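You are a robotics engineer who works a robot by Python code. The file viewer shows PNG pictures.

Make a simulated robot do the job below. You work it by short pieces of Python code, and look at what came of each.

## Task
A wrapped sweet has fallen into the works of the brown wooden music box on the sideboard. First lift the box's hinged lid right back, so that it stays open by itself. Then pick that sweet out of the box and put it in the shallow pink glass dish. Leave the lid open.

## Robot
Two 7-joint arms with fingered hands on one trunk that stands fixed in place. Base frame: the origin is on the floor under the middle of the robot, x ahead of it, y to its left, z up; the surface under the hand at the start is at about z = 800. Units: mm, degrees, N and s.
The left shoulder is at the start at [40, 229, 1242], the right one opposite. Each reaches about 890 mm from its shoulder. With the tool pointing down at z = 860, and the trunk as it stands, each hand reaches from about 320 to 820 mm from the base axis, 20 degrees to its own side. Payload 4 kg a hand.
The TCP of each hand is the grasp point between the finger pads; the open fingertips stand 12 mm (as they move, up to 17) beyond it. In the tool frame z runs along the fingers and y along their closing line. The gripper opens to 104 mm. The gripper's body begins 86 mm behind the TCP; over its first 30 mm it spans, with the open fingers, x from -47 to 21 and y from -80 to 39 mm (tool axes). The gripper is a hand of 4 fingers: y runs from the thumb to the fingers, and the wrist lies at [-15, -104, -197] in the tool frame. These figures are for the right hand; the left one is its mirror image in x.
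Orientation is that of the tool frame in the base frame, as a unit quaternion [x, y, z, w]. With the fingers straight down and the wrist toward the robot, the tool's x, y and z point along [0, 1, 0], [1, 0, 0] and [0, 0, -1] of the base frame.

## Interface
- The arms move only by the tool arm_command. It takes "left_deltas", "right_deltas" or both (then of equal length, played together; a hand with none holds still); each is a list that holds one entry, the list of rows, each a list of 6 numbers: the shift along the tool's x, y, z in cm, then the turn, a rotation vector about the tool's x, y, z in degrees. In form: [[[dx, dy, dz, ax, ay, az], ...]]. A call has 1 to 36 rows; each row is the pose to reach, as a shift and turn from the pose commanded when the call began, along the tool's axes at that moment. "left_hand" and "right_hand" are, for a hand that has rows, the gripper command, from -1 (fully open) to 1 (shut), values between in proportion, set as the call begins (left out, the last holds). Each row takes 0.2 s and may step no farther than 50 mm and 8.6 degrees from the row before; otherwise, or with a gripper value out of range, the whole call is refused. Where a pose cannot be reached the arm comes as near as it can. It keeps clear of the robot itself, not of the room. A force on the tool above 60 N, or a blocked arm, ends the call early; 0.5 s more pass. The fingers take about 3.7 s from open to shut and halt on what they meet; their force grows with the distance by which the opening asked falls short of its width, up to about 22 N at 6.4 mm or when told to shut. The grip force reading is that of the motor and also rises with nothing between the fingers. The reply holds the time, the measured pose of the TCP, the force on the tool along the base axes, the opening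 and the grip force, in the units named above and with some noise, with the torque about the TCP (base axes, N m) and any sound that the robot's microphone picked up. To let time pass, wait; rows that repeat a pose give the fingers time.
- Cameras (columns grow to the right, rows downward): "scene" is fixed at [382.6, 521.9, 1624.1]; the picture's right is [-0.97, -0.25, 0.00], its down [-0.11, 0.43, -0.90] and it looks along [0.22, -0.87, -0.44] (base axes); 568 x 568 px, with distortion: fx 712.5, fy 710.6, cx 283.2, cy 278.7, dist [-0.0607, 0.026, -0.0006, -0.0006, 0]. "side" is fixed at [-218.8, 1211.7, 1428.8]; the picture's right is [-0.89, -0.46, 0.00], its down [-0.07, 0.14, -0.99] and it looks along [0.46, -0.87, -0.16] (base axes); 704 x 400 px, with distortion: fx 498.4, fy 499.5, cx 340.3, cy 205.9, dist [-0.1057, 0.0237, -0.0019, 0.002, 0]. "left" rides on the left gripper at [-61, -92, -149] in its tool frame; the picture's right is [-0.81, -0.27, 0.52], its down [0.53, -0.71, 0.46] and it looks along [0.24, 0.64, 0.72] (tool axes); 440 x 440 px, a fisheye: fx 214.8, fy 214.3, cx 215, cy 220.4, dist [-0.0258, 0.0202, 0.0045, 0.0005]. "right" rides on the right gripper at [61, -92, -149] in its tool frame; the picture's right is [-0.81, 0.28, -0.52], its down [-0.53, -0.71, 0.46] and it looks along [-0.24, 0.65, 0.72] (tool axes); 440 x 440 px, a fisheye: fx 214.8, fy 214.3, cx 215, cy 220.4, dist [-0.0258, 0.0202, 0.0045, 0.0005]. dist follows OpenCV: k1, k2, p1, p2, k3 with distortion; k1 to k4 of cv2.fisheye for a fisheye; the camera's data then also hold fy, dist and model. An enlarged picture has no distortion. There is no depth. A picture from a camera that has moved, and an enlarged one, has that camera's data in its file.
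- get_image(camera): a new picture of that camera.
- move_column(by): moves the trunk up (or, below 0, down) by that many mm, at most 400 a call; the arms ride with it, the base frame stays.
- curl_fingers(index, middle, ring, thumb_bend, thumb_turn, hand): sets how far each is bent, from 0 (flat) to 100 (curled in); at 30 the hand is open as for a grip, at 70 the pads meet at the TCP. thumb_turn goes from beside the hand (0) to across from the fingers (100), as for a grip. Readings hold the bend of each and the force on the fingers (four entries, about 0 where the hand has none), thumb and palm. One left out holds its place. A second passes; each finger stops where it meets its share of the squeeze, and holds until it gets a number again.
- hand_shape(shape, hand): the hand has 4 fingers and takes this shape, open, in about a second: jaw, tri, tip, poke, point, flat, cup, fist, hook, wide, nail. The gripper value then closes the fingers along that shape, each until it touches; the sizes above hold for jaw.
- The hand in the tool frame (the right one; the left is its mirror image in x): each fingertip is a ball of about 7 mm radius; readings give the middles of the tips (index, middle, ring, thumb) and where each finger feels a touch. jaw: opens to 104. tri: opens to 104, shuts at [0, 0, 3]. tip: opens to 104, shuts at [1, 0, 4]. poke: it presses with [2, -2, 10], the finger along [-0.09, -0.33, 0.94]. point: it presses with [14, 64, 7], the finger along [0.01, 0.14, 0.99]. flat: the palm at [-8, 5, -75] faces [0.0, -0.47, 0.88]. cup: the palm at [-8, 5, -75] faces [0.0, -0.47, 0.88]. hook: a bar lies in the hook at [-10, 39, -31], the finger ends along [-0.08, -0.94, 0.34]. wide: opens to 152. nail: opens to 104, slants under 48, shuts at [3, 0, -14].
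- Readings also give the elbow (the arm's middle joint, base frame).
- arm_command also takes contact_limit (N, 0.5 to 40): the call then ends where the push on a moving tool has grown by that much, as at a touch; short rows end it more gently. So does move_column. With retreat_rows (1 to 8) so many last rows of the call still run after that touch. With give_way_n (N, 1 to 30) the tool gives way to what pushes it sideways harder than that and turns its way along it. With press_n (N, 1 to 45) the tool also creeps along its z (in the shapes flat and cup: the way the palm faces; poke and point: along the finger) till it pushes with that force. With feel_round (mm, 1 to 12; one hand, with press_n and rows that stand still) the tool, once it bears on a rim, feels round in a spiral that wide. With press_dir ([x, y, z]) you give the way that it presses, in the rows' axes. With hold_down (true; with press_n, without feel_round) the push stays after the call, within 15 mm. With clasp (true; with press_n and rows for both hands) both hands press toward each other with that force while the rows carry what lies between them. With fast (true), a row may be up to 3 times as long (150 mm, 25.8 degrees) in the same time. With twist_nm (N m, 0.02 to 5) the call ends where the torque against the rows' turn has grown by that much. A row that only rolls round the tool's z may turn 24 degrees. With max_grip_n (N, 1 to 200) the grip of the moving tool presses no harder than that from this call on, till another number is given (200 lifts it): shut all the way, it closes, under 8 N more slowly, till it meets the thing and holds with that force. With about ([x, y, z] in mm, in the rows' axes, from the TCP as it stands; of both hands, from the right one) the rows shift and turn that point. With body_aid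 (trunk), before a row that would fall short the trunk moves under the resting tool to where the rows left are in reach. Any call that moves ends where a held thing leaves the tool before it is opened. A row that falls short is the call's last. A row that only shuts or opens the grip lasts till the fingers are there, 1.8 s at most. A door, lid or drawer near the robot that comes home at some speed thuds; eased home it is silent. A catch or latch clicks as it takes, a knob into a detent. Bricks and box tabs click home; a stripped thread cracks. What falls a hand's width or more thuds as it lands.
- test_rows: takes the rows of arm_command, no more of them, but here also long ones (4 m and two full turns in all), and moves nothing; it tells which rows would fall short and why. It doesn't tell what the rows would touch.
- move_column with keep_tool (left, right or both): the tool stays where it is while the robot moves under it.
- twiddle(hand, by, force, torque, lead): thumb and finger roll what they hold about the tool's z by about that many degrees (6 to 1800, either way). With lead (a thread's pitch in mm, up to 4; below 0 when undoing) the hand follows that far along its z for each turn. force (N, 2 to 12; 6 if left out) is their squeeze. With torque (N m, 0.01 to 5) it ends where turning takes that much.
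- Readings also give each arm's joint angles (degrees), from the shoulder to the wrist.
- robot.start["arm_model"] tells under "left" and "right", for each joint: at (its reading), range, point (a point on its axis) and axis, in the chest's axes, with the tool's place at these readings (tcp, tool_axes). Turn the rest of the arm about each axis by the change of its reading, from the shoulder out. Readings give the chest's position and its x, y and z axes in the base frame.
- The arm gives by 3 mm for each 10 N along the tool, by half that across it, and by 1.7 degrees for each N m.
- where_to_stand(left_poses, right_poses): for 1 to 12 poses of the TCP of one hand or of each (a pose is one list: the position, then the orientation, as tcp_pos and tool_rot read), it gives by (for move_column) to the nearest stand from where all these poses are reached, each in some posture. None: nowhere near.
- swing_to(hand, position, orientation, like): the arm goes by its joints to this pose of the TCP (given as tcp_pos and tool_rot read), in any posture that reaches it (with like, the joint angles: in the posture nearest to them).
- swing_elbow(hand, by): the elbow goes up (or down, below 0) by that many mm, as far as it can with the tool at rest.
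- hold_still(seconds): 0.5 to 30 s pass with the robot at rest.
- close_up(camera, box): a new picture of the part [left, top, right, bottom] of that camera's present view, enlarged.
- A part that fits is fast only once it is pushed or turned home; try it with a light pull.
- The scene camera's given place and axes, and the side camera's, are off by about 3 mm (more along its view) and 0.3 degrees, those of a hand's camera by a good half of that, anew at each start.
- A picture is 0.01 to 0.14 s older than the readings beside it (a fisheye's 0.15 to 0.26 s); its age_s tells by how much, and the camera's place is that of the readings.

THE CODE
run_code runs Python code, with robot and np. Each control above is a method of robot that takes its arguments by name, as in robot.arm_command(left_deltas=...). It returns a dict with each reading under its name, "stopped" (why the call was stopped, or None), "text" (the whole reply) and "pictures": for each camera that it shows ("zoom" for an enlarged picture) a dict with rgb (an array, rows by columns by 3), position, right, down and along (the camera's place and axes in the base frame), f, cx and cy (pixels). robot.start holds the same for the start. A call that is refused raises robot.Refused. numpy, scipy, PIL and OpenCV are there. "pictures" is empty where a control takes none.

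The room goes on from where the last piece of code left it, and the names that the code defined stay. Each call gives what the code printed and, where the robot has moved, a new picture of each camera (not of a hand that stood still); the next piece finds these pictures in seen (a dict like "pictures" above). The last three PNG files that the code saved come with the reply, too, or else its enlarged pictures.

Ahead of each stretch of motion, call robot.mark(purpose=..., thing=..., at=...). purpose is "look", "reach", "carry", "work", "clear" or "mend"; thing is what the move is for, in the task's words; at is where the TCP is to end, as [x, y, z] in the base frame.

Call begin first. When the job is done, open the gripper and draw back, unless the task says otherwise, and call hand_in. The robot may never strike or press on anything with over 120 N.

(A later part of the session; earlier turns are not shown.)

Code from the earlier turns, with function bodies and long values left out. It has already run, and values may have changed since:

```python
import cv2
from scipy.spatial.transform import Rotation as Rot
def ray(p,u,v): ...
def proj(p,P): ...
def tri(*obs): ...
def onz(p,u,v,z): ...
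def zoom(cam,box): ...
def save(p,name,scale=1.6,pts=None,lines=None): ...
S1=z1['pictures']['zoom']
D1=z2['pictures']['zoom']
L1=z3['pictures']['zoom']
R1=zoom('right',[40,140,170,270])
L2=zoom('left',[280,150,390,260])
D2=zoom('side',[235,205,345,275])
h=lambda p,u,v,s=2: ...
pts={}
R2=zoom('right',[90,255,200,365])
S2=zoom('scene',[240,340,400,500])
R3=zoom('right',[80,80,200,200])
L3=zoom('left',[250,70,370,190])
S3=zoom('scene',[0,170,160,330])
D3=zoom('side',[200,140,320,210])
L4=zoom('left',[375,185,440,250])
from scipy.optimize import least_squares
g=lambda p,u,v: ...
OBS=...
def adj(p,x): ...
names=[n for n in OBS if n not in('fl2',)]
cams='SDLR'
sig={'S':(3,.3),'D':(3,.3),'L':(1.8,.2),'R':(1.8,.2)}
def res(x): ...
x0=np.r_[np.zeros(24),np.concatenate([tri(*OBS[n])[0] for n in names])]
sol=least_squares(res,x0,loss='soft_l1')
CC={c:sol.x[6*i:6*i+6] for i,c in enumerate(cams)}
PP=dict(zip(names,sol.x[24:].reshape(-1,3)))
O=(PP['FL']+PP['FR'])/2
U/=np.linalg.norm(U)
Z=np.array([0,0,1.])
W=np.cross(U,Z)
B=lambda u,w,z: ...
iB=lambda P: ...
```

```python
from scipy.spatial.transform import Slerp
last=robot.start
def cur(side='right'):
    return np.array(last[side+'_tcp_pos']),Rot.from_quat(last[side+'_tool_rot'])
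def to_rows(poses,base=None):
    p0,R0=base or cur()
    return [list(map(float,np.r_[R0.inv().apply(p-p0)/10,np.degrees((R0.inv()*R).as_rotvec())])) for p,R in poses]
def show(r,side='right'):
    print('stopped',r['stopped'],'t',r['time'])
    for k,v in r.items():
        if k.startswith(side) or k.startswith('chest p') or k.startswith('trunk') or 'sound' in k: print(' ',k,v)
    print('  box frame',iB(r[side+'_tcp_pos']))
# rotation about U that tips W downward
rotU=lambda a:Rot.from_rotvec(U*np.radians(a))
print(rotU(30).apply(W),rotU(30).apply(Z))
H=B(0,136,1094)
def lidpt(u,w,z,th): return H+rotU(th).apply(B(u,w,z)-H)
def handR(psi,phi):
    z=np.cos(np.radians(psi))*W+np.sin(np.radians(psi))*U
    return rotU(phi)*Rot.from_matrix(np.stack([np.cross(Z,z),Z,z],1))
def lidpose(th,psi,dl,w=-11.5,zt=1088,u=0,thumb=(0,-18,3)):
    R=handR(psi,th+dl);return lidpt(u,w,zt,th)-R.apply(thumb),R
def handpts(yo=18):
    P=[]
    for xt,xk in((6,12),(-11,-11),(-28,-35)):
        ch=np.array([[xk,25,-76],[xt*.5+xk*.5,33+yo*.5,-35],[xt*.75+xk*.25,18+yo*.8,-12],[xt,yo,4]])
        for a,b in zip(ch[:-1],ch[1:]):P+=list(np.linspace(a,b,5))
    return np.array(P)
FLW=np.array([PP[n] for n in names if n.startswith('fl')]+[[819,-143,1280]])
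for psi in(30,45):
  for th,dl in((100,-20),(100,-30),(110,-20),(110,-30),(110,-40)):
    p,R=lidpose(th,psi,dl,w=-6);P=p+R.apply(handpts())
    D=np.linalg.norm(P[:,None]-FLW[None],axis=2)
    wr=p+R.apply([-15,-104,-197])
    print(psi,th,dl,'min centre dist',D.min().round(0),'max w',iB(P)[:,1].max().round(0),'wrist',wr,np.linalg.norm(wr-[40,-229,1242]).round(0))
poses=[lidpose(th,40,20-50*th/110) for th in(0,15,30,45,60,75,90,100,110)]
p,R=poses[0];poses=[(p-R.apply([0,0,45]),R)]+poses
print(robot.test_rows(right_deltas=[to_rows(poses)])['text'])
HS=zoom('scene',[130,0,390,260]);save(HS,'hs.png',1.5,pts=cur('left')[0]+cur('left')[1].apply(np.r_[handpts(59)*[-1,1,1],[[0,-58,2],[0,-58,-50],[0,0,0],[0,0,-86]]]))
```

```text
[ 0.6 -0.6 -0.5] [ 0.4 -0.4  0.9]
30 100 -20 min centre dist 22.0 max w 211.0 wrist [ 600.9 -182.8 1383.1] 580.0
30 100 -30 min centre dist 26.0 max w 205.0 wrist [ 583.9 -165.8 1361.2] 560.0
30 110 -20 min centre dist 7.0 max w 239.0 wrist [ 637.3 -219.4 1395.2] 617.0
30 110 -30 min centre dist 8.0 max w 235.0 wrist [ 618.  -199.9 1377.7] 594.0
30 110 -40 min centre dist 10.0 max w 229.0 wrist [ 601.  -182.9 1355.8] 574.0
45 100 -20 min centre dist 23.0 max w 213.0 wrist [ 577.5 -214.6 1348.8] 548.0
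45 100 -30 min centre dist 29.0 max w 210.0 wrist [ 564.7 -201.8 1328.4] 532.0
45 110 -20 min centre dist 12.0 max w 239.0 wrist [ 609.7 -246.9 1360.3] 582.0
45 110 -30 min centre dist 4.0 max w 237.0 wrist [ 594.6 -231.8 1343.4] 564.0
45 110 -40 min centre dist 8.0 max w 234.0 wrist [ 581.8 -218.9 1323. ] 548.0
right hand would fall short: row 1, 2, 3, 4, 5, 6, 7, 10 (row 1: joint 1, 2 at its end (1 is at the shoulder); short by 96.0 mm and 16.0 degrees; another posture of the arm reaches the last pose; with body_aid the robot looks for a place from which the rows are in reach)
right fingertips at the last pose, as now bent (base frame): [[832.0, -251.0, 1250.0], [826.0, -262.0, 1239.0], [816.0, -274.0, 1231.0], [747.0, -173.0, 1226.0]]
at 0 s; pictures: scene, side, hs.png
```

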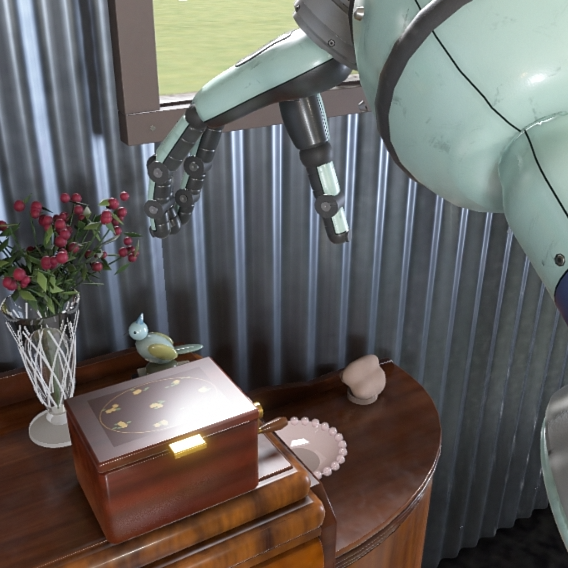

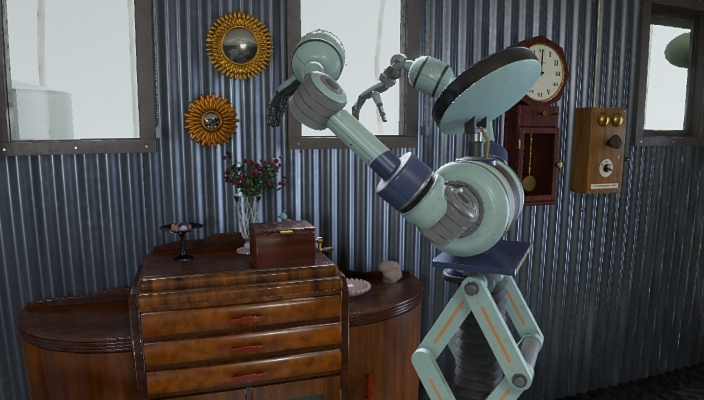

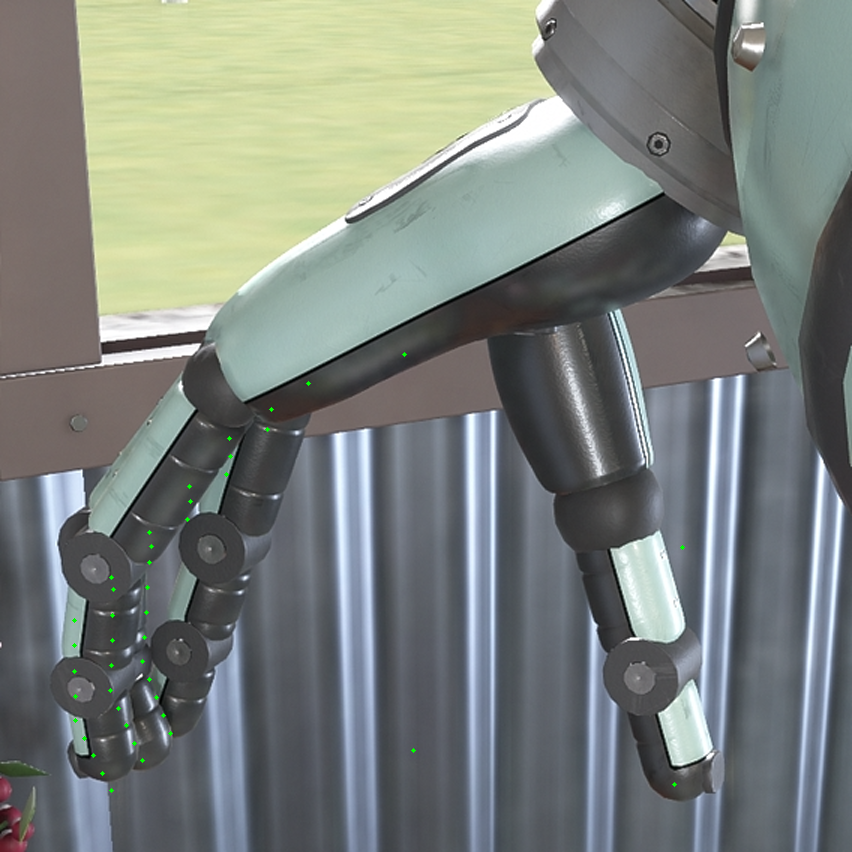

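```python
AM=robot.start['arm_model']
def fk(q,side='right',dz=0,r=None):
    r=r or last;m=AM[side];R=np.eye(3);t=np.zeros(3);J=[]
    for i in range(7):
        a=np.array(m['axis'][i]);a=a/np.linalg.norm(a);p=np.array(m['point'][i]);J.append(R@p+t)
        Ri=cv2.Rodrigues(a*np.radians(q[i]-m['at'][i]))[0]
        t=t+R@(p-Ri@p);R=R@Ri
    C=np.array(r['chest axes']).T;c=np.array(r['chest position'])+[0,0,dz]
    return c+C@(R@m['tcp']+t),C@R@np.array(m['tool_axes']).T,c+np.array(J)@C.T
print(fk(last['right_joint angles']))
def ik(p,R,q0,side='right',dz=0,wq=0.02,wm=0.0):
    rg=np.array(AM[side]['range']);Rm=R.as_matrix();mid=rg.mean(1);hw=(rg[:,1]-rg[:,0])/2
    def f(q):
        a,b,_=fk(q,side,dz);return np.r_[a-p,np.degrees(cv2.Rodrigues(b@Rm.T)[0][:,0])*3,wq*(q-q0),wm*((q-mid)/hw)**3]
    s=least_squares(f,np.clip(q0,rg[:,0]+2.1,rg[:,1]-2.1),bounds=(rg[:,0]+2,rg[:,1]-2),max_nfev=60)
    return s.x,np.linalg.norm(s.fun[:6])
def downR(head,tilt=0):
    # fingers down; y heading 'head'; tilt>0 points the fingers forward
    R=Rot.from_matrix(np.array([[0,1,0],[1,0,0],[0,0,-1.]]).T)
    return Rot.from_euler('z',head,degrees=True)*Rot.from_euler('y',-tilt,degrees=True)*R
rng=np.random.default_rng(0)
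def many(p,R,side='right',dz=0,n=25):
    rg=np.array(AM[side]['range']);out=[]
    for i in range(n):
        q,e=ik(p,R,rng.uniform(rg[:,0],rg[:,1]),side,dz,wq=0.0005)
        if e<1:out.append(q)
    return sorted(out,key=lambda q:q[1])
for nm,(p,R) in dict(tab=lidpose(0,40,20),end=lidpose(105,50,-25),sweet=(B(0,60,1030),downR(0)),sweet45=(B(0,60,1030),downR(45)),sweetm45=(B(0,60,1030),downR(-45)),dish=(np.array([589,-407,825.]),downR(0))).items():
    print(nm)
    for q in many(p,R,n=12):print('  ',q,'elbow',fk(q)[2][3])
```

```text
(array([ 494.5, -400.2, 1450.6]), array([[-0.,  1.,  0.],
       [ 1.,  0., -0.],
       [-0.,  0., -1.]]), array([[  40.5, -157.5, 1242.1],
       [  40.5, -228.5, 1242.1],
       [  55.8, -302.2, 1312.9],
       [ 117.6, -460.8, 1486.3],
       [ 201.9, -463. , 1549.6],
       [ 387.3, -415.3, 1646.4],
       [ 421.1, -415.3, 1602.9]]))
tab
   [ 12.7 -20.5 -12.6 101.2  86.2  19.7 -99.9] elbow [ 139.6 -101.3  936.2]
   [ 12.9 -19.6 -13.4 101.2 -92.9 -20.7  80. ] elbow [ 141.2 -106.1  934.8]
   [ 33.3  14.2 -50.1 101.2 -67.6 -62.9  90.6] elbow [ 243.2 -290.   968.8]
   [ 54.6  24.1 -77.8 101.2 -52.8 -84.  103.1] elbow [ 310.2 -342.1 1057.9]
   [ 70.8  24.7 -97.9 101.2 139.1  95.7 -66. ] elbow [ 346.5 -344.9 1130.7]
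end
   [  66.3  -16.5   23.8   78.8  161.3   71.6 -142.2] elbow [ 357.1 -142.1 1133.3]
   [ 68.6  22.  -30.7  78.8  18.5 -71.7  82.2] elbow [ 352.8 -343.1 1147.6]
   [  72.1   26.6  -39.6   78.8 -156.6   69.5  -91.7] elbow [ 349.1 -365.5 1167.3]
   [ 118.    34.1 -120.2   78.8   52.3  -41.4  129.9] elbow [ 312.7 -399.8 1369.1]
   [ 89.3  36.7 -72.1  78.8  37.7 -59.7 106.6] elbow [ 334.2 -410.8 1248. ]
   [-64.  145.   63.3  78.9  51.3 -42.9 128.1] elbow [ 314.2 -403.7 1360.3]
sweet
   [ 117.6   11.5 -144.5   76.    94.7  -33.3   66.7] elbow [ 354.1 -280.  1378.3]
   [ 70.4  21.4 -58.8  75.9  39.6 -80.5  43.9] elbow [ 356.7 -330.1 1145.9]
   [ 74.9  23.6 -66.9  75.9  45.  -77.1  47.7] elbow [ 359.2 -340.6 1168.3]
   [ 86.8  26.1 -87.3  75.9  57.1 -67.7  55.7] elbow [ 362.8 -352.5 1225.5]
sweet45
   [  99.1   26.2 -111.    64.3  113.8  -42.3  -14.5] elbow [ 359.7 -355.3 1282.2]
   [  98.8   26.3 -110.4   64.3  113.2  -42.6  -14.3] elbow [ 359.7 -355.7 1280.8]
   [ 80.4  27.  -73.8  64.3  83.7 -60.3 -11. ] elbow [ 357.7 -358.5 1196.8]
sweetm45
   [  57.2  -20.4    1.    62.5  136.7   96.1 -134.9] elbow [ 328.4 -108.9 1092.5]
   [  57.2  -19.    -1.4   62.5  139.2   97.1 -133.8] elbow [ 330.4 -115.5 1091.2]
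   [ 57.2 -18.3  -2.6  62.5 -39.6 -97.6  46.8] elbow [ 331.4 -118.7 1090.7]
   [  60.4   -5.5  -25.3   62.5  -14.5 -104.2   59.8] elbow [ 351.2 -182.5 1097.5]
   [ 106.4    6.9 -126.1   62.5   83.1  -73.5  102.2] elbow [ 376.5 -245.5 1322.1]
   [  96.8   11.6 -106.    62.5   65.7  -84.6   99. ] elbow [ 382.4 -268.8 1274. ]
   [ 82.5  12.1 -78.5  62.5  41.7 -96.8  90.1] elbow [ 381.4 -271.5 1203.5]
   [  88.9   12.7  -90.8   62.5 -127.3   91.8  -85.3] elbow [ 383.1 -274.5 1235.1]
dish
   [ 74.3 -17.1 105.6  83.9 143.9  62.1  91.3] elbow [ 363.5 -155.  1142.8]
   [ 21.9  15.8  14.5  83.9  19.5 -73.5 -16.3] elbow [ 190.7 -329.6  947.5]
   [ 21.2  18.9  10.9  83.9  22.1 -72.3 -12.9] elbow [ 185.4 -345.6  950.8]
   [  20.9   20.4    9.2   83.9 -156.7   71.6  168.7] elbow [ 183.1 -353.3  952.8]
   [ 20.8  35.1  -8.6  83.9  34.2 -63.9   3.8] elbow [ 169.6 -423.   987. ]
   [  97.8   51.  -144.7   83.9 -136.5   16.5 -100.7] elbow [ 272.1 -485.2 1248.8]
   [  97.3   51.4 -143.7   83.9   44.3  -16.9   77.8] elbow [ 270.5 -486.6 1246.8]
   [  96.1   52.4 -141.2   83.9 -134.    17.8 -105.4] elbow [ 266.9 -489.9 1242.3]
   [  58.4   61.   -82.4   83.9 -128.    36.6 -139.9] elbow [ 207.3 -515.2 1144.2]
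at 0 s; pictures: none, as the robot has not moved
```

```python
OFF=np.array([19.5,0,-2.])
pt,Rt=lidpose(0,35,15,thumb=(0,-20,3))
print('tab pose',pt,Rt.as_matrix()*100)
q0=np.array(last['right_joint angles'])
for via in ([520,-100,1180],[500,-130,1230]):
    Rv=handR(38,25)
    qv,e=ik(np.array(via)-OFF,Rv,np.array([45,22,-55,115,-55,-70,85.]));print(via,qv,e)
    for s in np.linspace(0,1,11):
        p,R,J=fk(q0+(qv-q0)*s);p=p+OFF
        a=cur()[0];d=(via-a)/np.linalg.norm(via-a)
        print('  ',round(s,1),p,iB(p),'off',np.linalg.norm(np.cross(p-a,d)).round(0),'elbow',J[3],'z',R[:,2])
```

```text
tab pose [ 644.4  -68.8 1108. ] [[ 18.9  18.3  96.5]
 [ 97.1 -18.3 -15.6]
 [ 14.8  96.6 -21.2]]
[520, -100, 1180] [ 34.7  22.2 -57.5 136.2 -56.8 -89.1  68.9] 0.005630602356127461
   0.0 [ 514.  -400.2 1448.6] [-328.   134.  1448.6] off 0.0 elbow [ 117.6 -460.8 1486.3] z [ 0. -0. -1.]
   0.1 [ 493.4 -529.  1369.6] [-433.5  210.6 1369.6] off 146.0 elbow [  93.2 -508.4 1438.2] z [-0.1 -0.1 -1. ]
   0.2 [ 466.3 -618.3 1276.4] [-515.7  254.8 1276.4] off 278.0 elbow [  76.  -544.  1379.1] z [-0.1 -0.2 -1. ]
   0.3 [ 448.2 -664.2 1179.6] [-561.   274.5 1179.6] off 382.0 elbow [  68.2 -565.9 1312.6] z [-0.2 -0.2 -0.9]
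   0.4 [ 449.2 -667.3 1090.2] [-562.4  277.4 1090.2] off 450.0 elbow [  71.1 -572.9 1243. ] z [-0.2 -0.3 -0.9]
   0.5 [ 472.  -629.7 1019.1] [-519.7  266.9 1019.1] off 475.0 elbow [  84.5 -564.8 1174.7] z [-0.2 -0.4 -0.9]
   0.6 [ 510.9 -554.8  976.4] [-439.3  241.3  976.4] off 455.0 elbow [ 107.5 -541.9 1112.2] z [-0.  -0.5 -0.9]
   0.7 [ 552.3 -448.9  971.1] [-335.2  195.4  971.1] off 390.0 elbow [ 137.9 -505.3 1059.2] z [ 0.2 -0.5 -0.8]
   0.8 [ 577.8 -324.2 1007.6] [-229.2  125.2 1007.6] off 284.0 elbow [ 172.6 -457.  1018.7] z [ 0.5 -0.4 -0.8]
   0.9 [ 570.1 -200.3 1081.9] [-147.1   31.9 1081.9] off 149.0 elbow [ 208.2 -399.1  992.4] z [ 0.8 -0.3 -0.6]
   1.0 [ 520. -100. 1180.] [-111.9  -74.5 1180. ] off 0.0 elbow [ 241.  -334.5  981.1] z [ 0.9 -0.1 -0.3]
[500, -130, 1230] [ 37.   20.8 -51.6 142.  -53.3 -91.7  59.9] 10.349387311474265
   0.0 [ 514.  -400.2 1448.6] [-328.   134.  1448.6] off 0.0 elbow [ 117.6 -460.8 1486.3] z [ 0. -0. -1.]
   0.1 [ 491.8 -523.6 1371.7] [-430.8  205.7 1371.7] off 139.0 elbow [  92.2 -508.7 1437.9] z [-0.1 -0.1 -1. ]
   0.2 [ 465.9 -607.9 1281.7] [-508.6  247.2 1281.7] off 265.0 elbow [  74.7 -544.5 1378.4] z [-0.1 -0.2 -1. ]
   0.3 [ 450.7 -649.6 1189.4] [-548.8  265.9 1189.4] off 364.0 elbow [  67.3 -566.2 1311.4] z [-0.2 -0.3 -0.9]
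   0.4 [ 454.9 -649.6 1106.1] [-545.9  268.9 1106.1] off 427.0 elbow [  71.3 -572.9 1241.4] z [-0.2 -0.3 -0.9]
   0.5 [ 479.6 -610.5 1042.6] [-500.8  258.6 1042.6] off 449.0 elbow [  86.6 -564.2 1173.2] z [-0.2 -0.4 -0.9]
   0.6 [ 517.9 -536.4 1009. ] [-421.4  233.2 1009. ] off 427.0 elbow [ 112.  -540.5 1111.2] z [ 0.  -0.5 -0.9]
   0.7 [ 555.5 -434.9 1013.2] [-323.1  187.8 1013.2] off 364.0 elbow [ 145.  -502.9 1059.5] z [ 0.2 -0.5 -0.8]
   0.8 [ 574.8 -319.5 1057.3] [-228.   119.7 1057.3] off 264.0 elbow [ 182.4 -453.4 1021. ] z [ 0.5 -0.4 -0.7]
   0.9 [ 560.4 -209.5 1134.6] [-160.6   31.6 1134.6] off 138.0 elbow [ 220.1 -394.2  997.5] z [ 0.8 -0.3 -0.6]
   1.0 [ 506.3 -126.1 1228.7] [-140.   -65.6 1228.7] off 7.0 elbow [ 254.4 -328.2  989.4] z [ 0.9 -0.1 -0.3]
at 0 s; pictures: none, as the robot has not moved
```

```python
via=np.array([555,-105,1215.]);Rv=handR(35,38)
qv,e=ik(via-OFF,Rv,np.array([45,24,-55,120,-45,-75,75.]));print(qv,e,fk(qv)[2][3])
robot.mark(purpose='reach',thing="music box's hinged lid",at=[float(v) for v in pt])
try:
    last=robot.swing_to(hand='right',position=via.tolist(),orientation=Rv.as_quat().tolist(),like=qv.tolist());show(last)
except robot.Refused as ex: print('refused',ex)
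```

```text
[  44.7   15.   -48.8  132.6  -40.1 -100.3   63.8] 0.006372795551775436 [ 292.9 -295.7 1015.5]
stopped None t 7.6
  right_tcp_pos [555.1, -105.4, 1215.7]
  right_tool_rot [0.741, 0.45, 0.411, 0.281]
  right_ft_force [0.5, -0.1, 0.2]
  right_moment [-0.02, -0.02, -0.01]
  right_width 103.8
  right_grip_force 0.1
  right_shape jaw
  right_bend [30.0, 30.0, 30.0, 30.0, 97.0]
  right_finger forces [0.0, 0.1, 0.0, 0.0, 0.0, 0.1]
  right_fingertips [[6.1, 57.2, 3.6], [-10.6, 59.0, 3.6], [-28.2, 59.4, -0.1], [0.3, -58.7, 2.2]]
  right_joint angles [113.4, 25.2, -115.9, 132.1, 14.4, -117.5, 137.2]
  right_elbow [341.1, -352.3, 1360.0]
  trunk travel left (down, up) [-447.0, 60.0]
  chest position [17.3, 0.4, 1246.9]
  box frame [ -90.8  -45.9 1215.7]
at 8 s; pictures: scene, right, side
```

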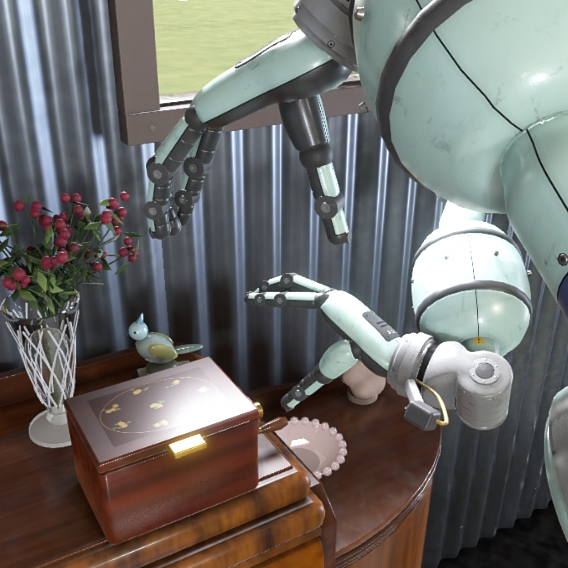

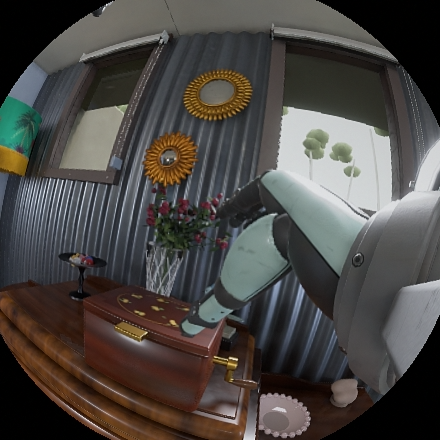

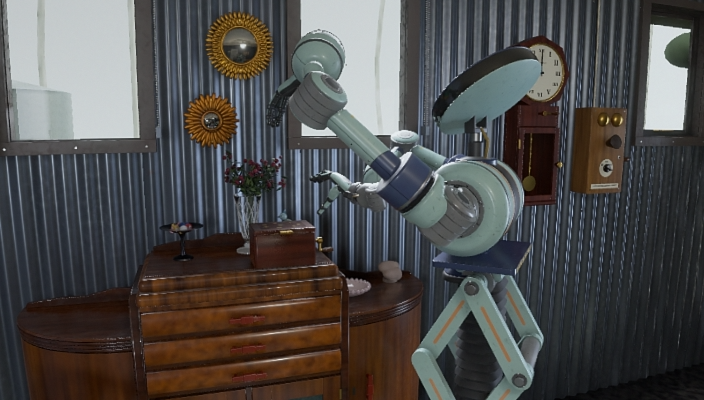

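```python
R4=zoom('right',[75,270,235,430]);R4['cam']='R'
R5=zoom('right',[135,175,245,285]);R5['cam']='R'
save(R4,'r4.png',2,pts=[PP[n] for n in('FL','FR','BL','BR','tabL','tabR','tabLu','tabRu','tabLb','tabRb','ctr')])
save(R5,'r5.png',2,pts=FLW)
poses=[lidpose(th,35+15*th/100,15-45*th/100,thumb=(0,-20,3)) for th in(0,15,30,45,60,75,90,100,110)]
p,R=poses[0];poses=[(p-R.apply([0,0,40]),R)]+poses
print(robot.test_rows(right_deltas=[to_rows(poses)])['text'])
print(fk(last['right_joint angles'])[0])
```

```text
right hand would fall short: row 1 (row 1: joint 3, 6 at its end (1 is at the shoulder); short by 39.0 mm and 8.0 degrees; another posture of the arm reaches the last pose; with body_aid the robot looks for a place from which the rows are in reach)
right fingertips at the last pose, as now bent (base frame): [[834.0, -253.0, 1258.0], [830.0, -263.0, 1245.0], [822.0, -274.0, 1235.0], [752.0, -176.0, 1225.0]]
[ 538.9 -104.3 1218.3]
at 8 s; pictures: scene, side, r4.png, r5.png
```

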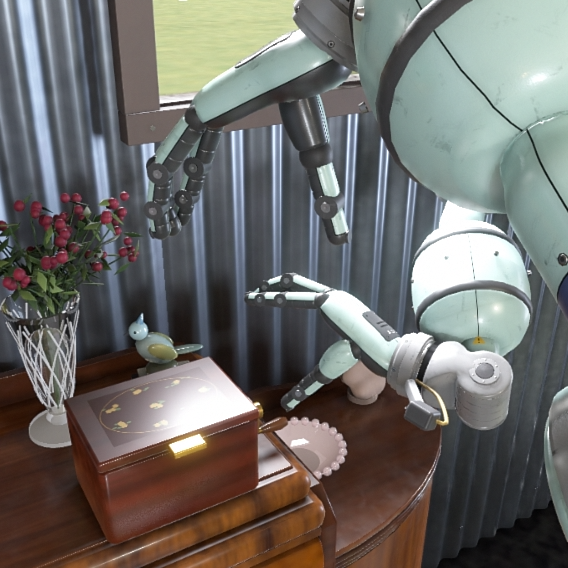

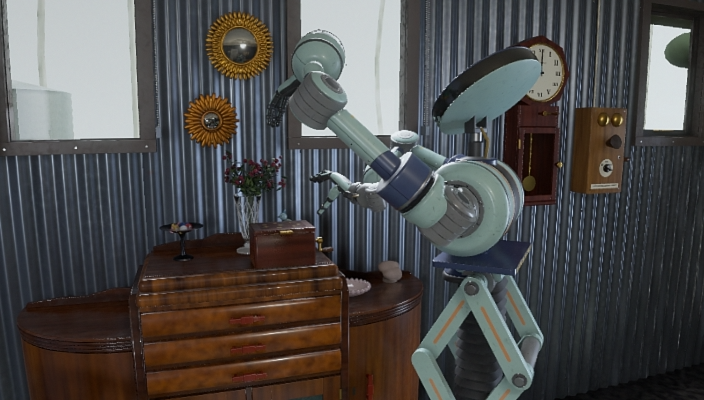

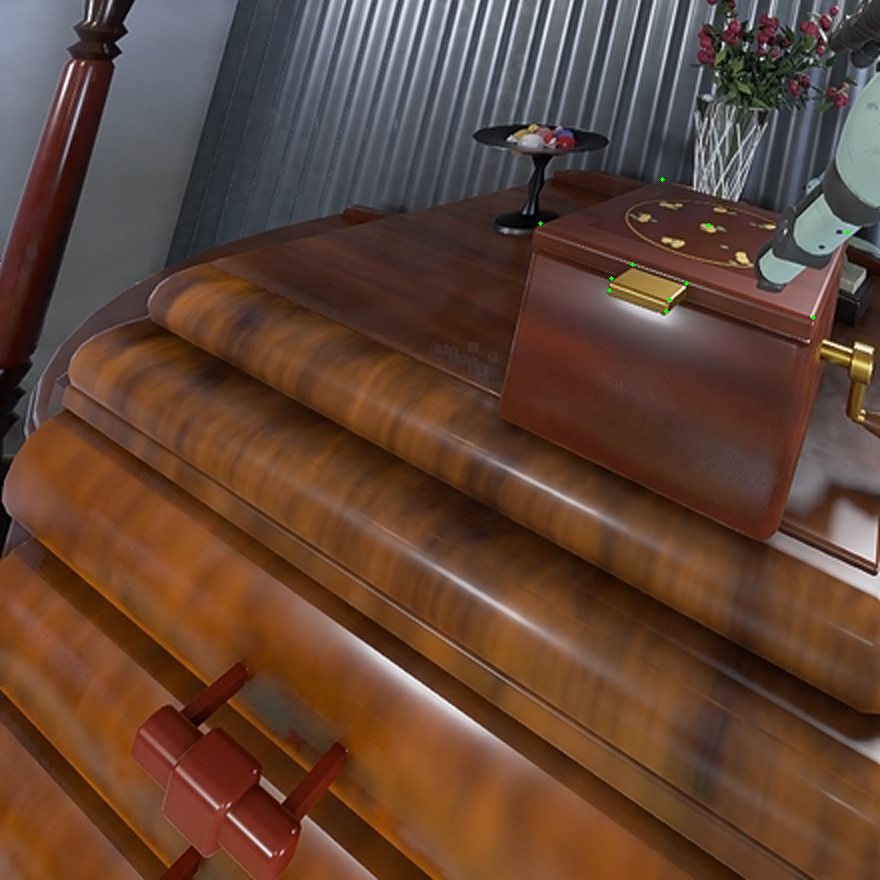

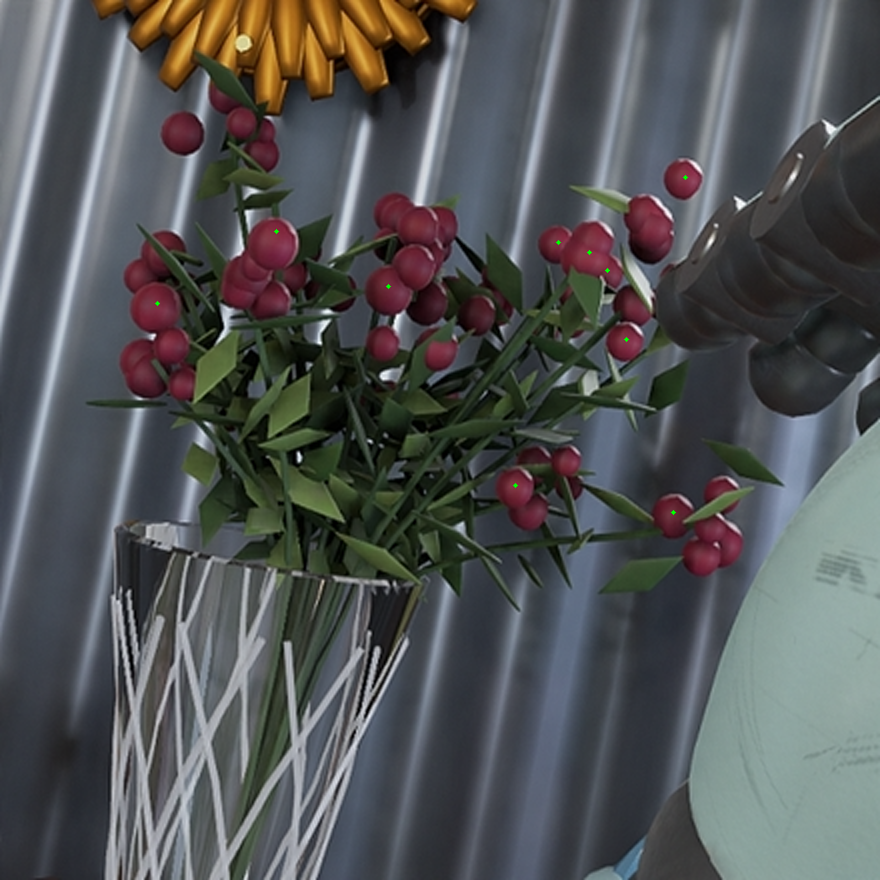

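```python
from scipy.interpolate import CubicSpline,PchipInterpolator
def path(wps,n,ease=True,start=None):
    w=[start or cur()]+list(wps)
    P=np.array([p for p,_ in w]);Rs=Rot.concatenate([R for _,R in w])
    d=np.linalg.norm(np.diff(P,axis=0),axis=1)+2*np.degrees([(Rs[i].inv()*Rs[i+1]).magnitude() for i in range(len(w)-1)])+1e-6
    s=np.r_[0,np.cumsum(d)]/d.sum();s[-1]=1
    t=np.arange(1,n+1)/n
    if ease:t=0.4*t+0.6*(3*t**2-2*t**3)
    t=np.clip(t,0,1)
    cs=PchipInterpolator(s,P);sl=Slerp(s,Rs)
    return [(cs(x),sl(x)) for x in t]
for psi in(35,45,55):
  for dl in(0,10,20):
    p,R=lidpose(0,psi,dl,w=-36,zt=1086,u=-10,thumb=(0,-20,3))
    ps=path([(p+[-15,-10,55],handR(psi,dl+8)),(p,R)],14)+[lidpose(0,psi,dl,zt=1086,thumb=(0,-20,3))]+[lidpose(th,psi+(52-psi)*th/100,dl-(dl+25)*th/100,thumb=(0,-20,3)) for th in range(10,111,10)]
    print(psi,dl,p,robot.test_rows(right_deltas=[to_rows(ps)])['text'].split('\n')[0][:170])
```

```text
35 0 [ 616.3  -54.8 1106. ] right hand would fall short: row 7, 8, 9, 10, 11, 12, 13, 14, 15, 16 (row 7: joint 3, 6 at its end (1 is at the shoulder); short by 9.0 mm and 3.0 degrees; another postur
35 10 [ 618.8  -57.3 1106.1] right hand would fall short: row 9, 10, 11, 12, 13, 14, 15 (row 9: joint 3, 6 at its end (1 is at the shoulder); short by 9.0 mm and 2.0 degrees; another posture of the a
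35 20 [ 621.3  -59.8 1105.6] every row is in reach
45 0 [ 616.3  -55.3 1106. ] right hand would fall short: row 7, 8, 9, 10, 11 (row 7: joint 3, 6 at its end (1 is at the shoulder); short by 6.0 mm and 2.0 degrees; another posture of the arm reaches
45 10 [ 618.8  -57.8 1106.1] every row is in reach
45 20 [ 621.2  -60.3 1105.5] every row is in reach
55 0 [ 616.3  -55.9 1106. ] every row is in reach
55 10 [ 618.8  -58.3 1106. ] every row is in reach
55 20 [ 621.2  -60.8 1105.4] every row is in reach
at 8 s; pictures: scene, side
```

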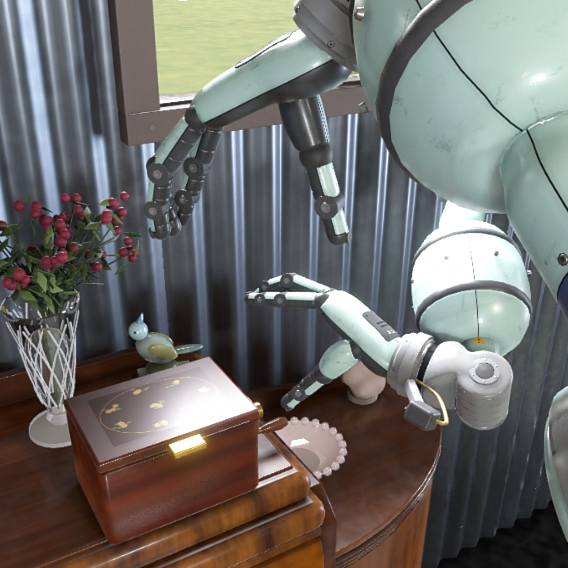

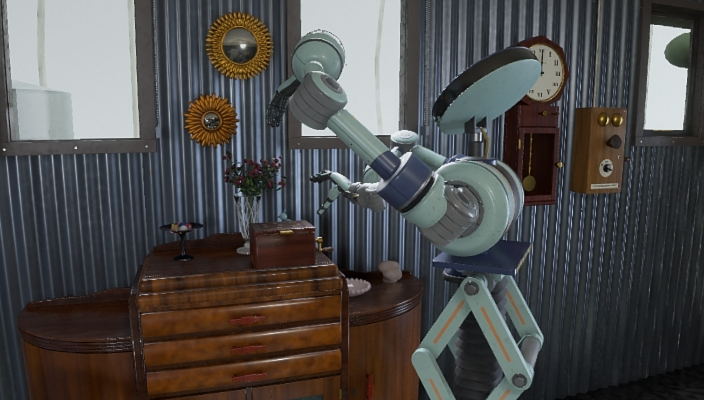

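```python
def go(ps,hand=None,base=None,**kw):
    global last,cmd
    rows=to_rows(ps,base)
    t=robot.test_rows(right_deltas=[rows])['text']
    if 'every row is in reach' not in t and not kw.pop('force',False):
        print('NOT RUN',t);return None
    kw.pop('force',None)
    if hand is not None:kw['right_hand']=hand
    last=robot.arm_command(right_deltas=[rows],**kw);cmd=ps[-1];show(last)
    p,R=cur();print('  err',p-cmd[0],np.degrees((cmd[1].inv()*R).magnitude()).round(2))
    print('  tips box',iB(p+R.apply(last['right_fingertips'])).round(1).tolist())
    return last
p,R=lidpose(0,45,15,w=-36,zt=1085,u=-10,thumb=(0,-20,3))
ps=path([(p+[-15,-10,55],handR(45,23)),(p,R)],14)
go(ps,hand=0.5)
tabpts=[PP[n] for n in('tabL','tabR','tabLu','tabRu','tabLb','tabRb')]
def around(cam,P,half,ref=None):
    ref=ref or robot.get_image(camera=cam)['pictures'][cam]
    c=proj(ref,P)[0];Hh,Ww=ref['rgb'].shape[:2];hy=half*Hh/Ww
    c=[np.clip(c[0],half,Ww-half),np.clip(c[1],hy,Hh-hy)]
    z=zoom(cam,[int(c[0]-half),int(c[1]-hy),int(c[0]+half),int(c[1]+hy)])
    k={'scene':'S','side':'D','left':'L'}.get(cam)
    return adj(z,CC[k]) if k else z
tips=lambda:cur()[0]+cur()[1].apply(last['right_fingertips'])
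a=around('right',B(0,-20,1095),45);save(a,'a.png',2,pts=np.r_[tabpts,tips()])
b=around('scene',B(-20,-20,1095),70);save(b,'b.png',1.5,pts=np.r_[tabpts,tips()])
```

```text
stopped None t 10.9
  right_tcp_pos [618.8, -58.4, 1102.4]
  right_tool_rot [0.591, 0.493, 0.493, 0.405]
  right_ft_force [0.1, -0.8, 0.1]
  right_moment [-0.01, 0.02, -0.02]
  right_width 27.8
  right_grip_force 0.0
  right_shape jaw
  right_bend [60.0, 60.0, 60.0, 59.0, 100.0]
  right_finger forces [0.1, 0.0, 0.0, 0.0, 0.0, 0.0]
  right_fingertips [[5.5, 20.0, 4.2], [-10.1, 20.0, 3.5], [-26.9, 19.7, 0.6], [-0.2, -20.7, 2.9]]
  right_joint angles [89.8, 17.9, -126.7, 106.8, -30.0, -112.3, 131.1]
  right_elbow [376.8, -311.9, 1221.0]
  right joints allow a turn about the tool's z of [150.0, -320.0]
  trunk travel left (down, up) [-447.0, 60.0]
  chest position [17.5, 0.5, 1247.0]
  box frame [ -12.5  -34.2 1102.4]
  err [-1.2  0.7 -2.5] 0.49
  tips box [[-5.7, -29.8, 1121.9], [-17.3, -19.7, 1119.2], [-31.3, -10.4, 1116.4], [-10.6, -37.5, 1081.8]]
at 11 s; pictures: scene, right, side, a.png, b.png
```

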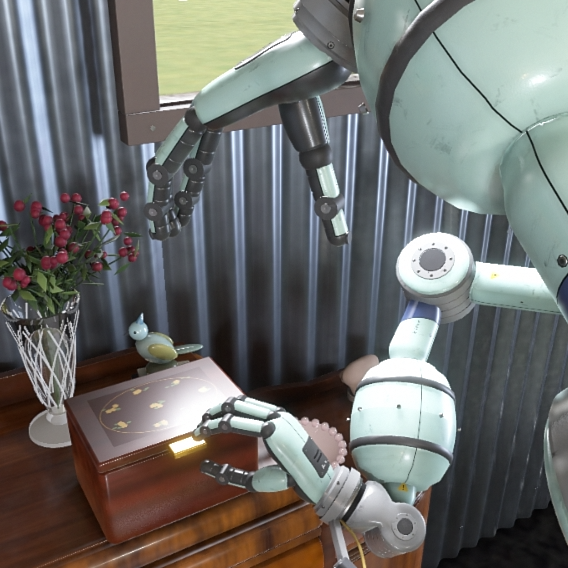

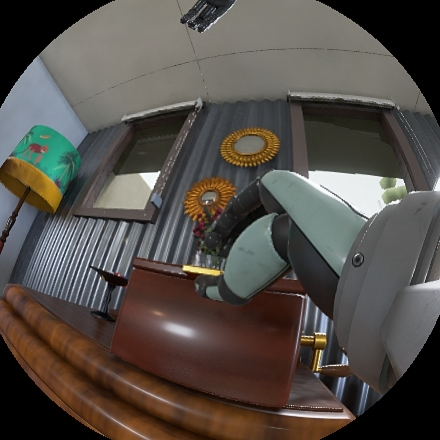

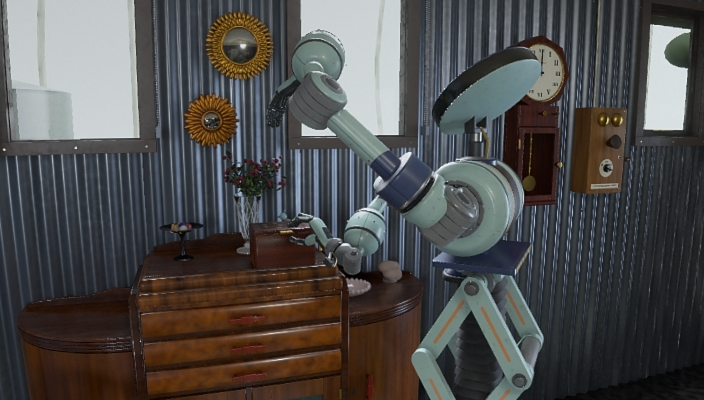

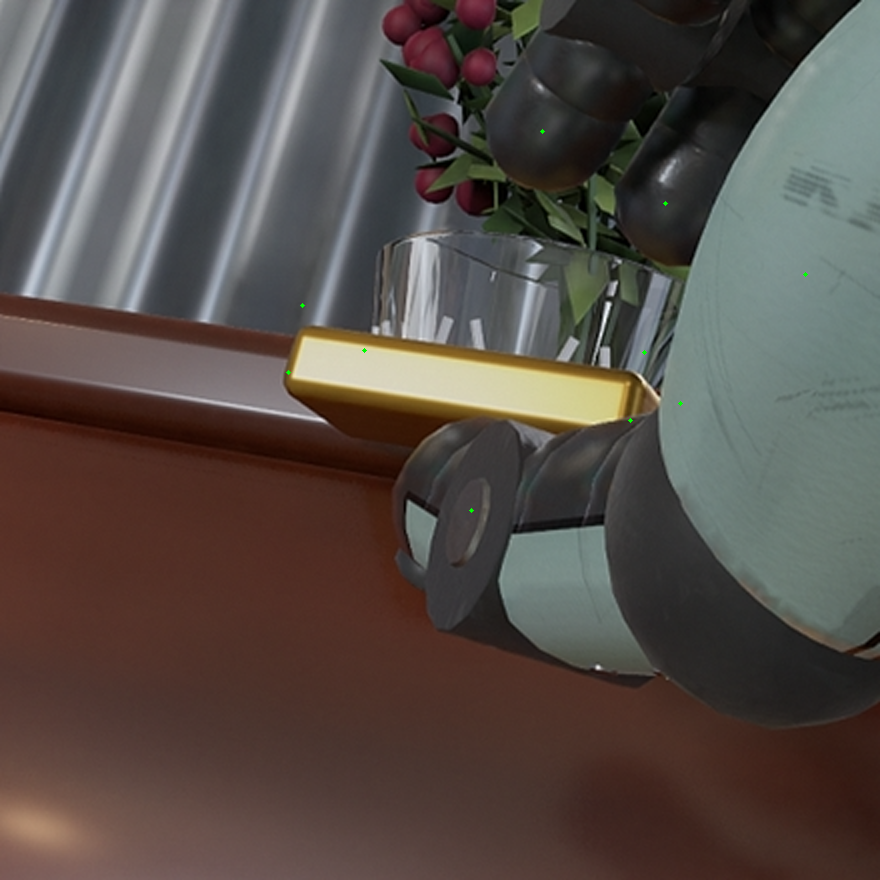

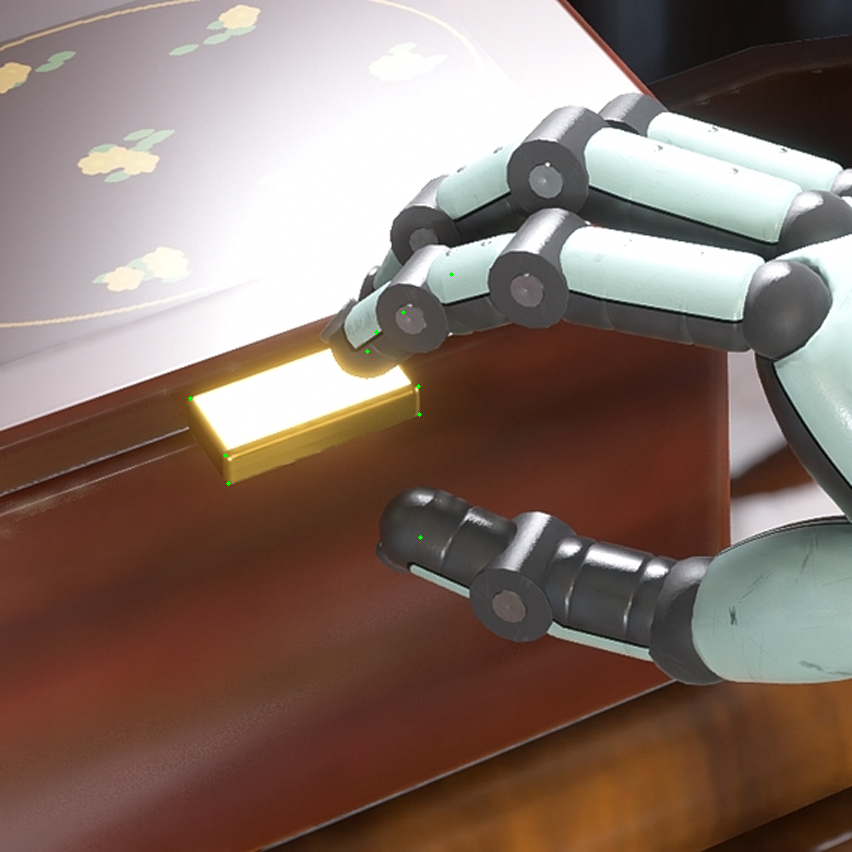

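```python
R1a=adj(R1,CC['R']);L2a=adj(L2,CC['L'])
for n,o in dict(tabL=[h(a,300,323),g(b,226,456),h(R4,610,281),h(R1a,145,340)],tabR=[h(a,640,372),g(b,419,387),h(R4,668,302),h(R1a,153,410)],tabLu=[h(a,283,391),g(b,228,483),h(R4,608,292)]).items():
    X,e=tri(*o);print(n,iB(X),e)
    X,e=tri(*o[:2]);print(n,iB(X),e)
print('thumb by scene',iB(tri(g(b,420,529),h(a,468,497))[0]),iB(tips()[3]))
c=around('left',B(-20,-20,1095),30);save(c,'c.png',2,pts=np.r_[tabpts,tips()])
d=around('side',B(-20,-20,1095),45);save(d,'d.png',1.6,pts=np.r_[tabpts,tips()])
```

```text
tabL [  20.   -21.2 1101.2] [0.6, 0.7, 0.4, 0.7]
tabL [  19.8  -20.4 1101. ] [0.4, 0.4]
tabR [ -18.7  -21.3 1101.2] [0.6, 0.8, 0.4, 0.7]
tabR [ -18.9  -20.5 1101. ] [0.5, 0.5]
tabLu [  20.   -20.1 1093.9] [0.6, 0.8, 0.6]
tabLu [  19.7  -19.6 1093.8] [0.6, 0.6]
thumb by scene [ -10.4  -37.4 1083.2] [ -10.6  -37.5 1081.8]
at 11 s; pictures: c.png, d.png
```

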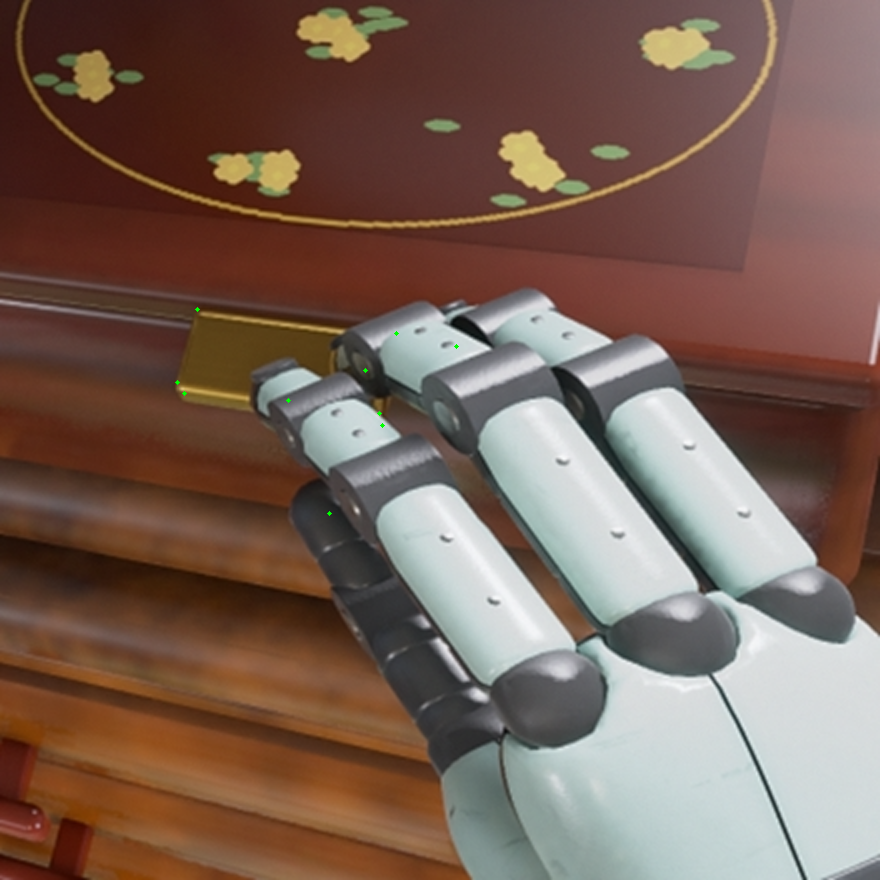

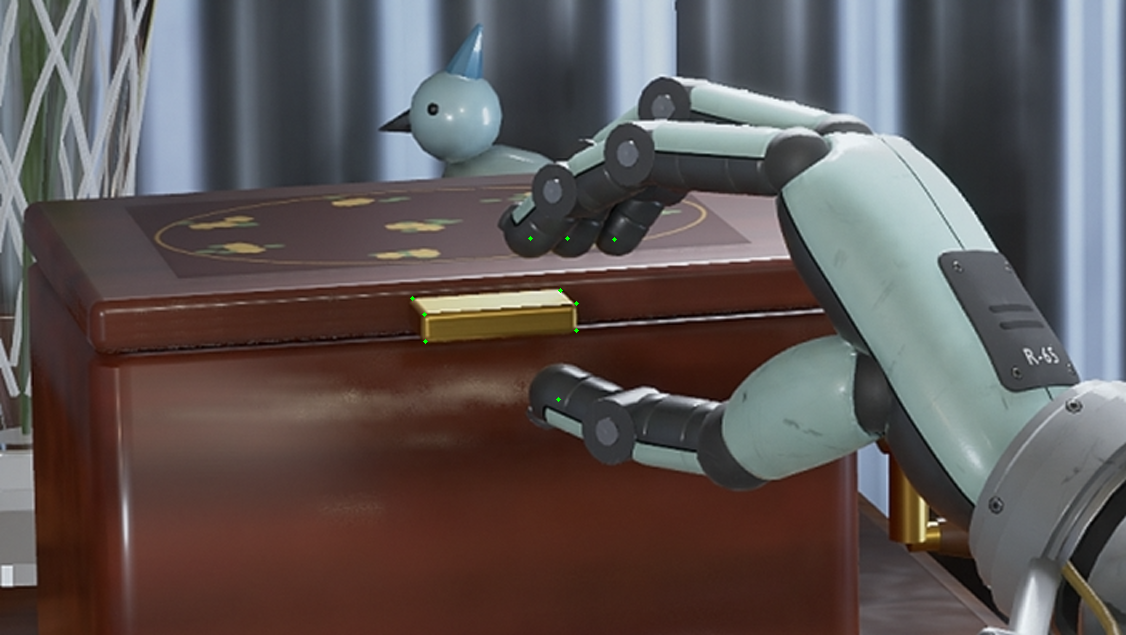

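```python
H=B(0,137,1093)
TH=(-0.2,-20.7,2.9)
ps=path([lidpose(0,45,15,w=-12,zt=1083.5,u=-3,thumb=TH)],5,ease=False)
ps+=[lidpose(th,45,15-th*.45,w=w,zt=1086,u=-3,thumb=TH) for th,w in((1,-11.5),(3,-11.5),(5,-11.5),(7,-11),(9,-10.5),(11,-10))]
robot.mark(purpose='work',thing="music box's hinged lid",at=ps[-1][0].tolist())
go(ps,contact_limit=12)
d=around('side',B(-20,-20,1095),55);save(d,'d.png',1.6,pts=np.r_[[PP['FLb']],[lidpt(*iB(PP[n]),11) for n in('FL','FR','BL','BR','tabL','tabR')]])
```

```text
stopped None t 13.7
  right_tcp_pos [647.0, -74.3, 1136.5]
  right_tool_rot [0.62, 0.492, 0.492, 0.364]
  right_ft_force [-0.3, 0.9, -0.8]
  right_moment [-0.02, -0.02, 0.0]
  right_width 25.6
  right_grip_force 0.0
  right_shape jaw
  right_bend [60.0, 60.0, 60.0, 60.0, 100.0]
  right_finger forces [0.1, 0.0, 0.0, 0.1, 1.2, 0.0]
  right_fingertips [[5.5, 20.0, 4.2], [-10.1, 20.0, 3.5], [-26.9, 19.7, 0.6], [-0.8, -20.0, 2.7]]
  right_touch [None, None, None, [0.0, -12.7, 3.4]]
  right_joint angles [85.8, 26.5, -112.2, 108.3, -31.5, -100.2, 125.0]
  right_elbow [362.3, -354.6, 1207.7]
  right joints allow a turn about the tool's z of [150.0, -130.0]
  trunk travel left (down, up) [-447.0, 60.0]
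  chest position [17.4, 0.5, 1246.2]
  box frame [  -3.8   -3.  1136.5]
  err [1.  0.7 2.2] 0.23
  tips box [[3.1, 3.2, 1155.5], [-8.4, 13.1, 1151.8], [-22.3, 22.2, 1148.0], [-2.4, -7.8, 1116.9]]
at 14 s; pictures: scene, right, side, d.png
```

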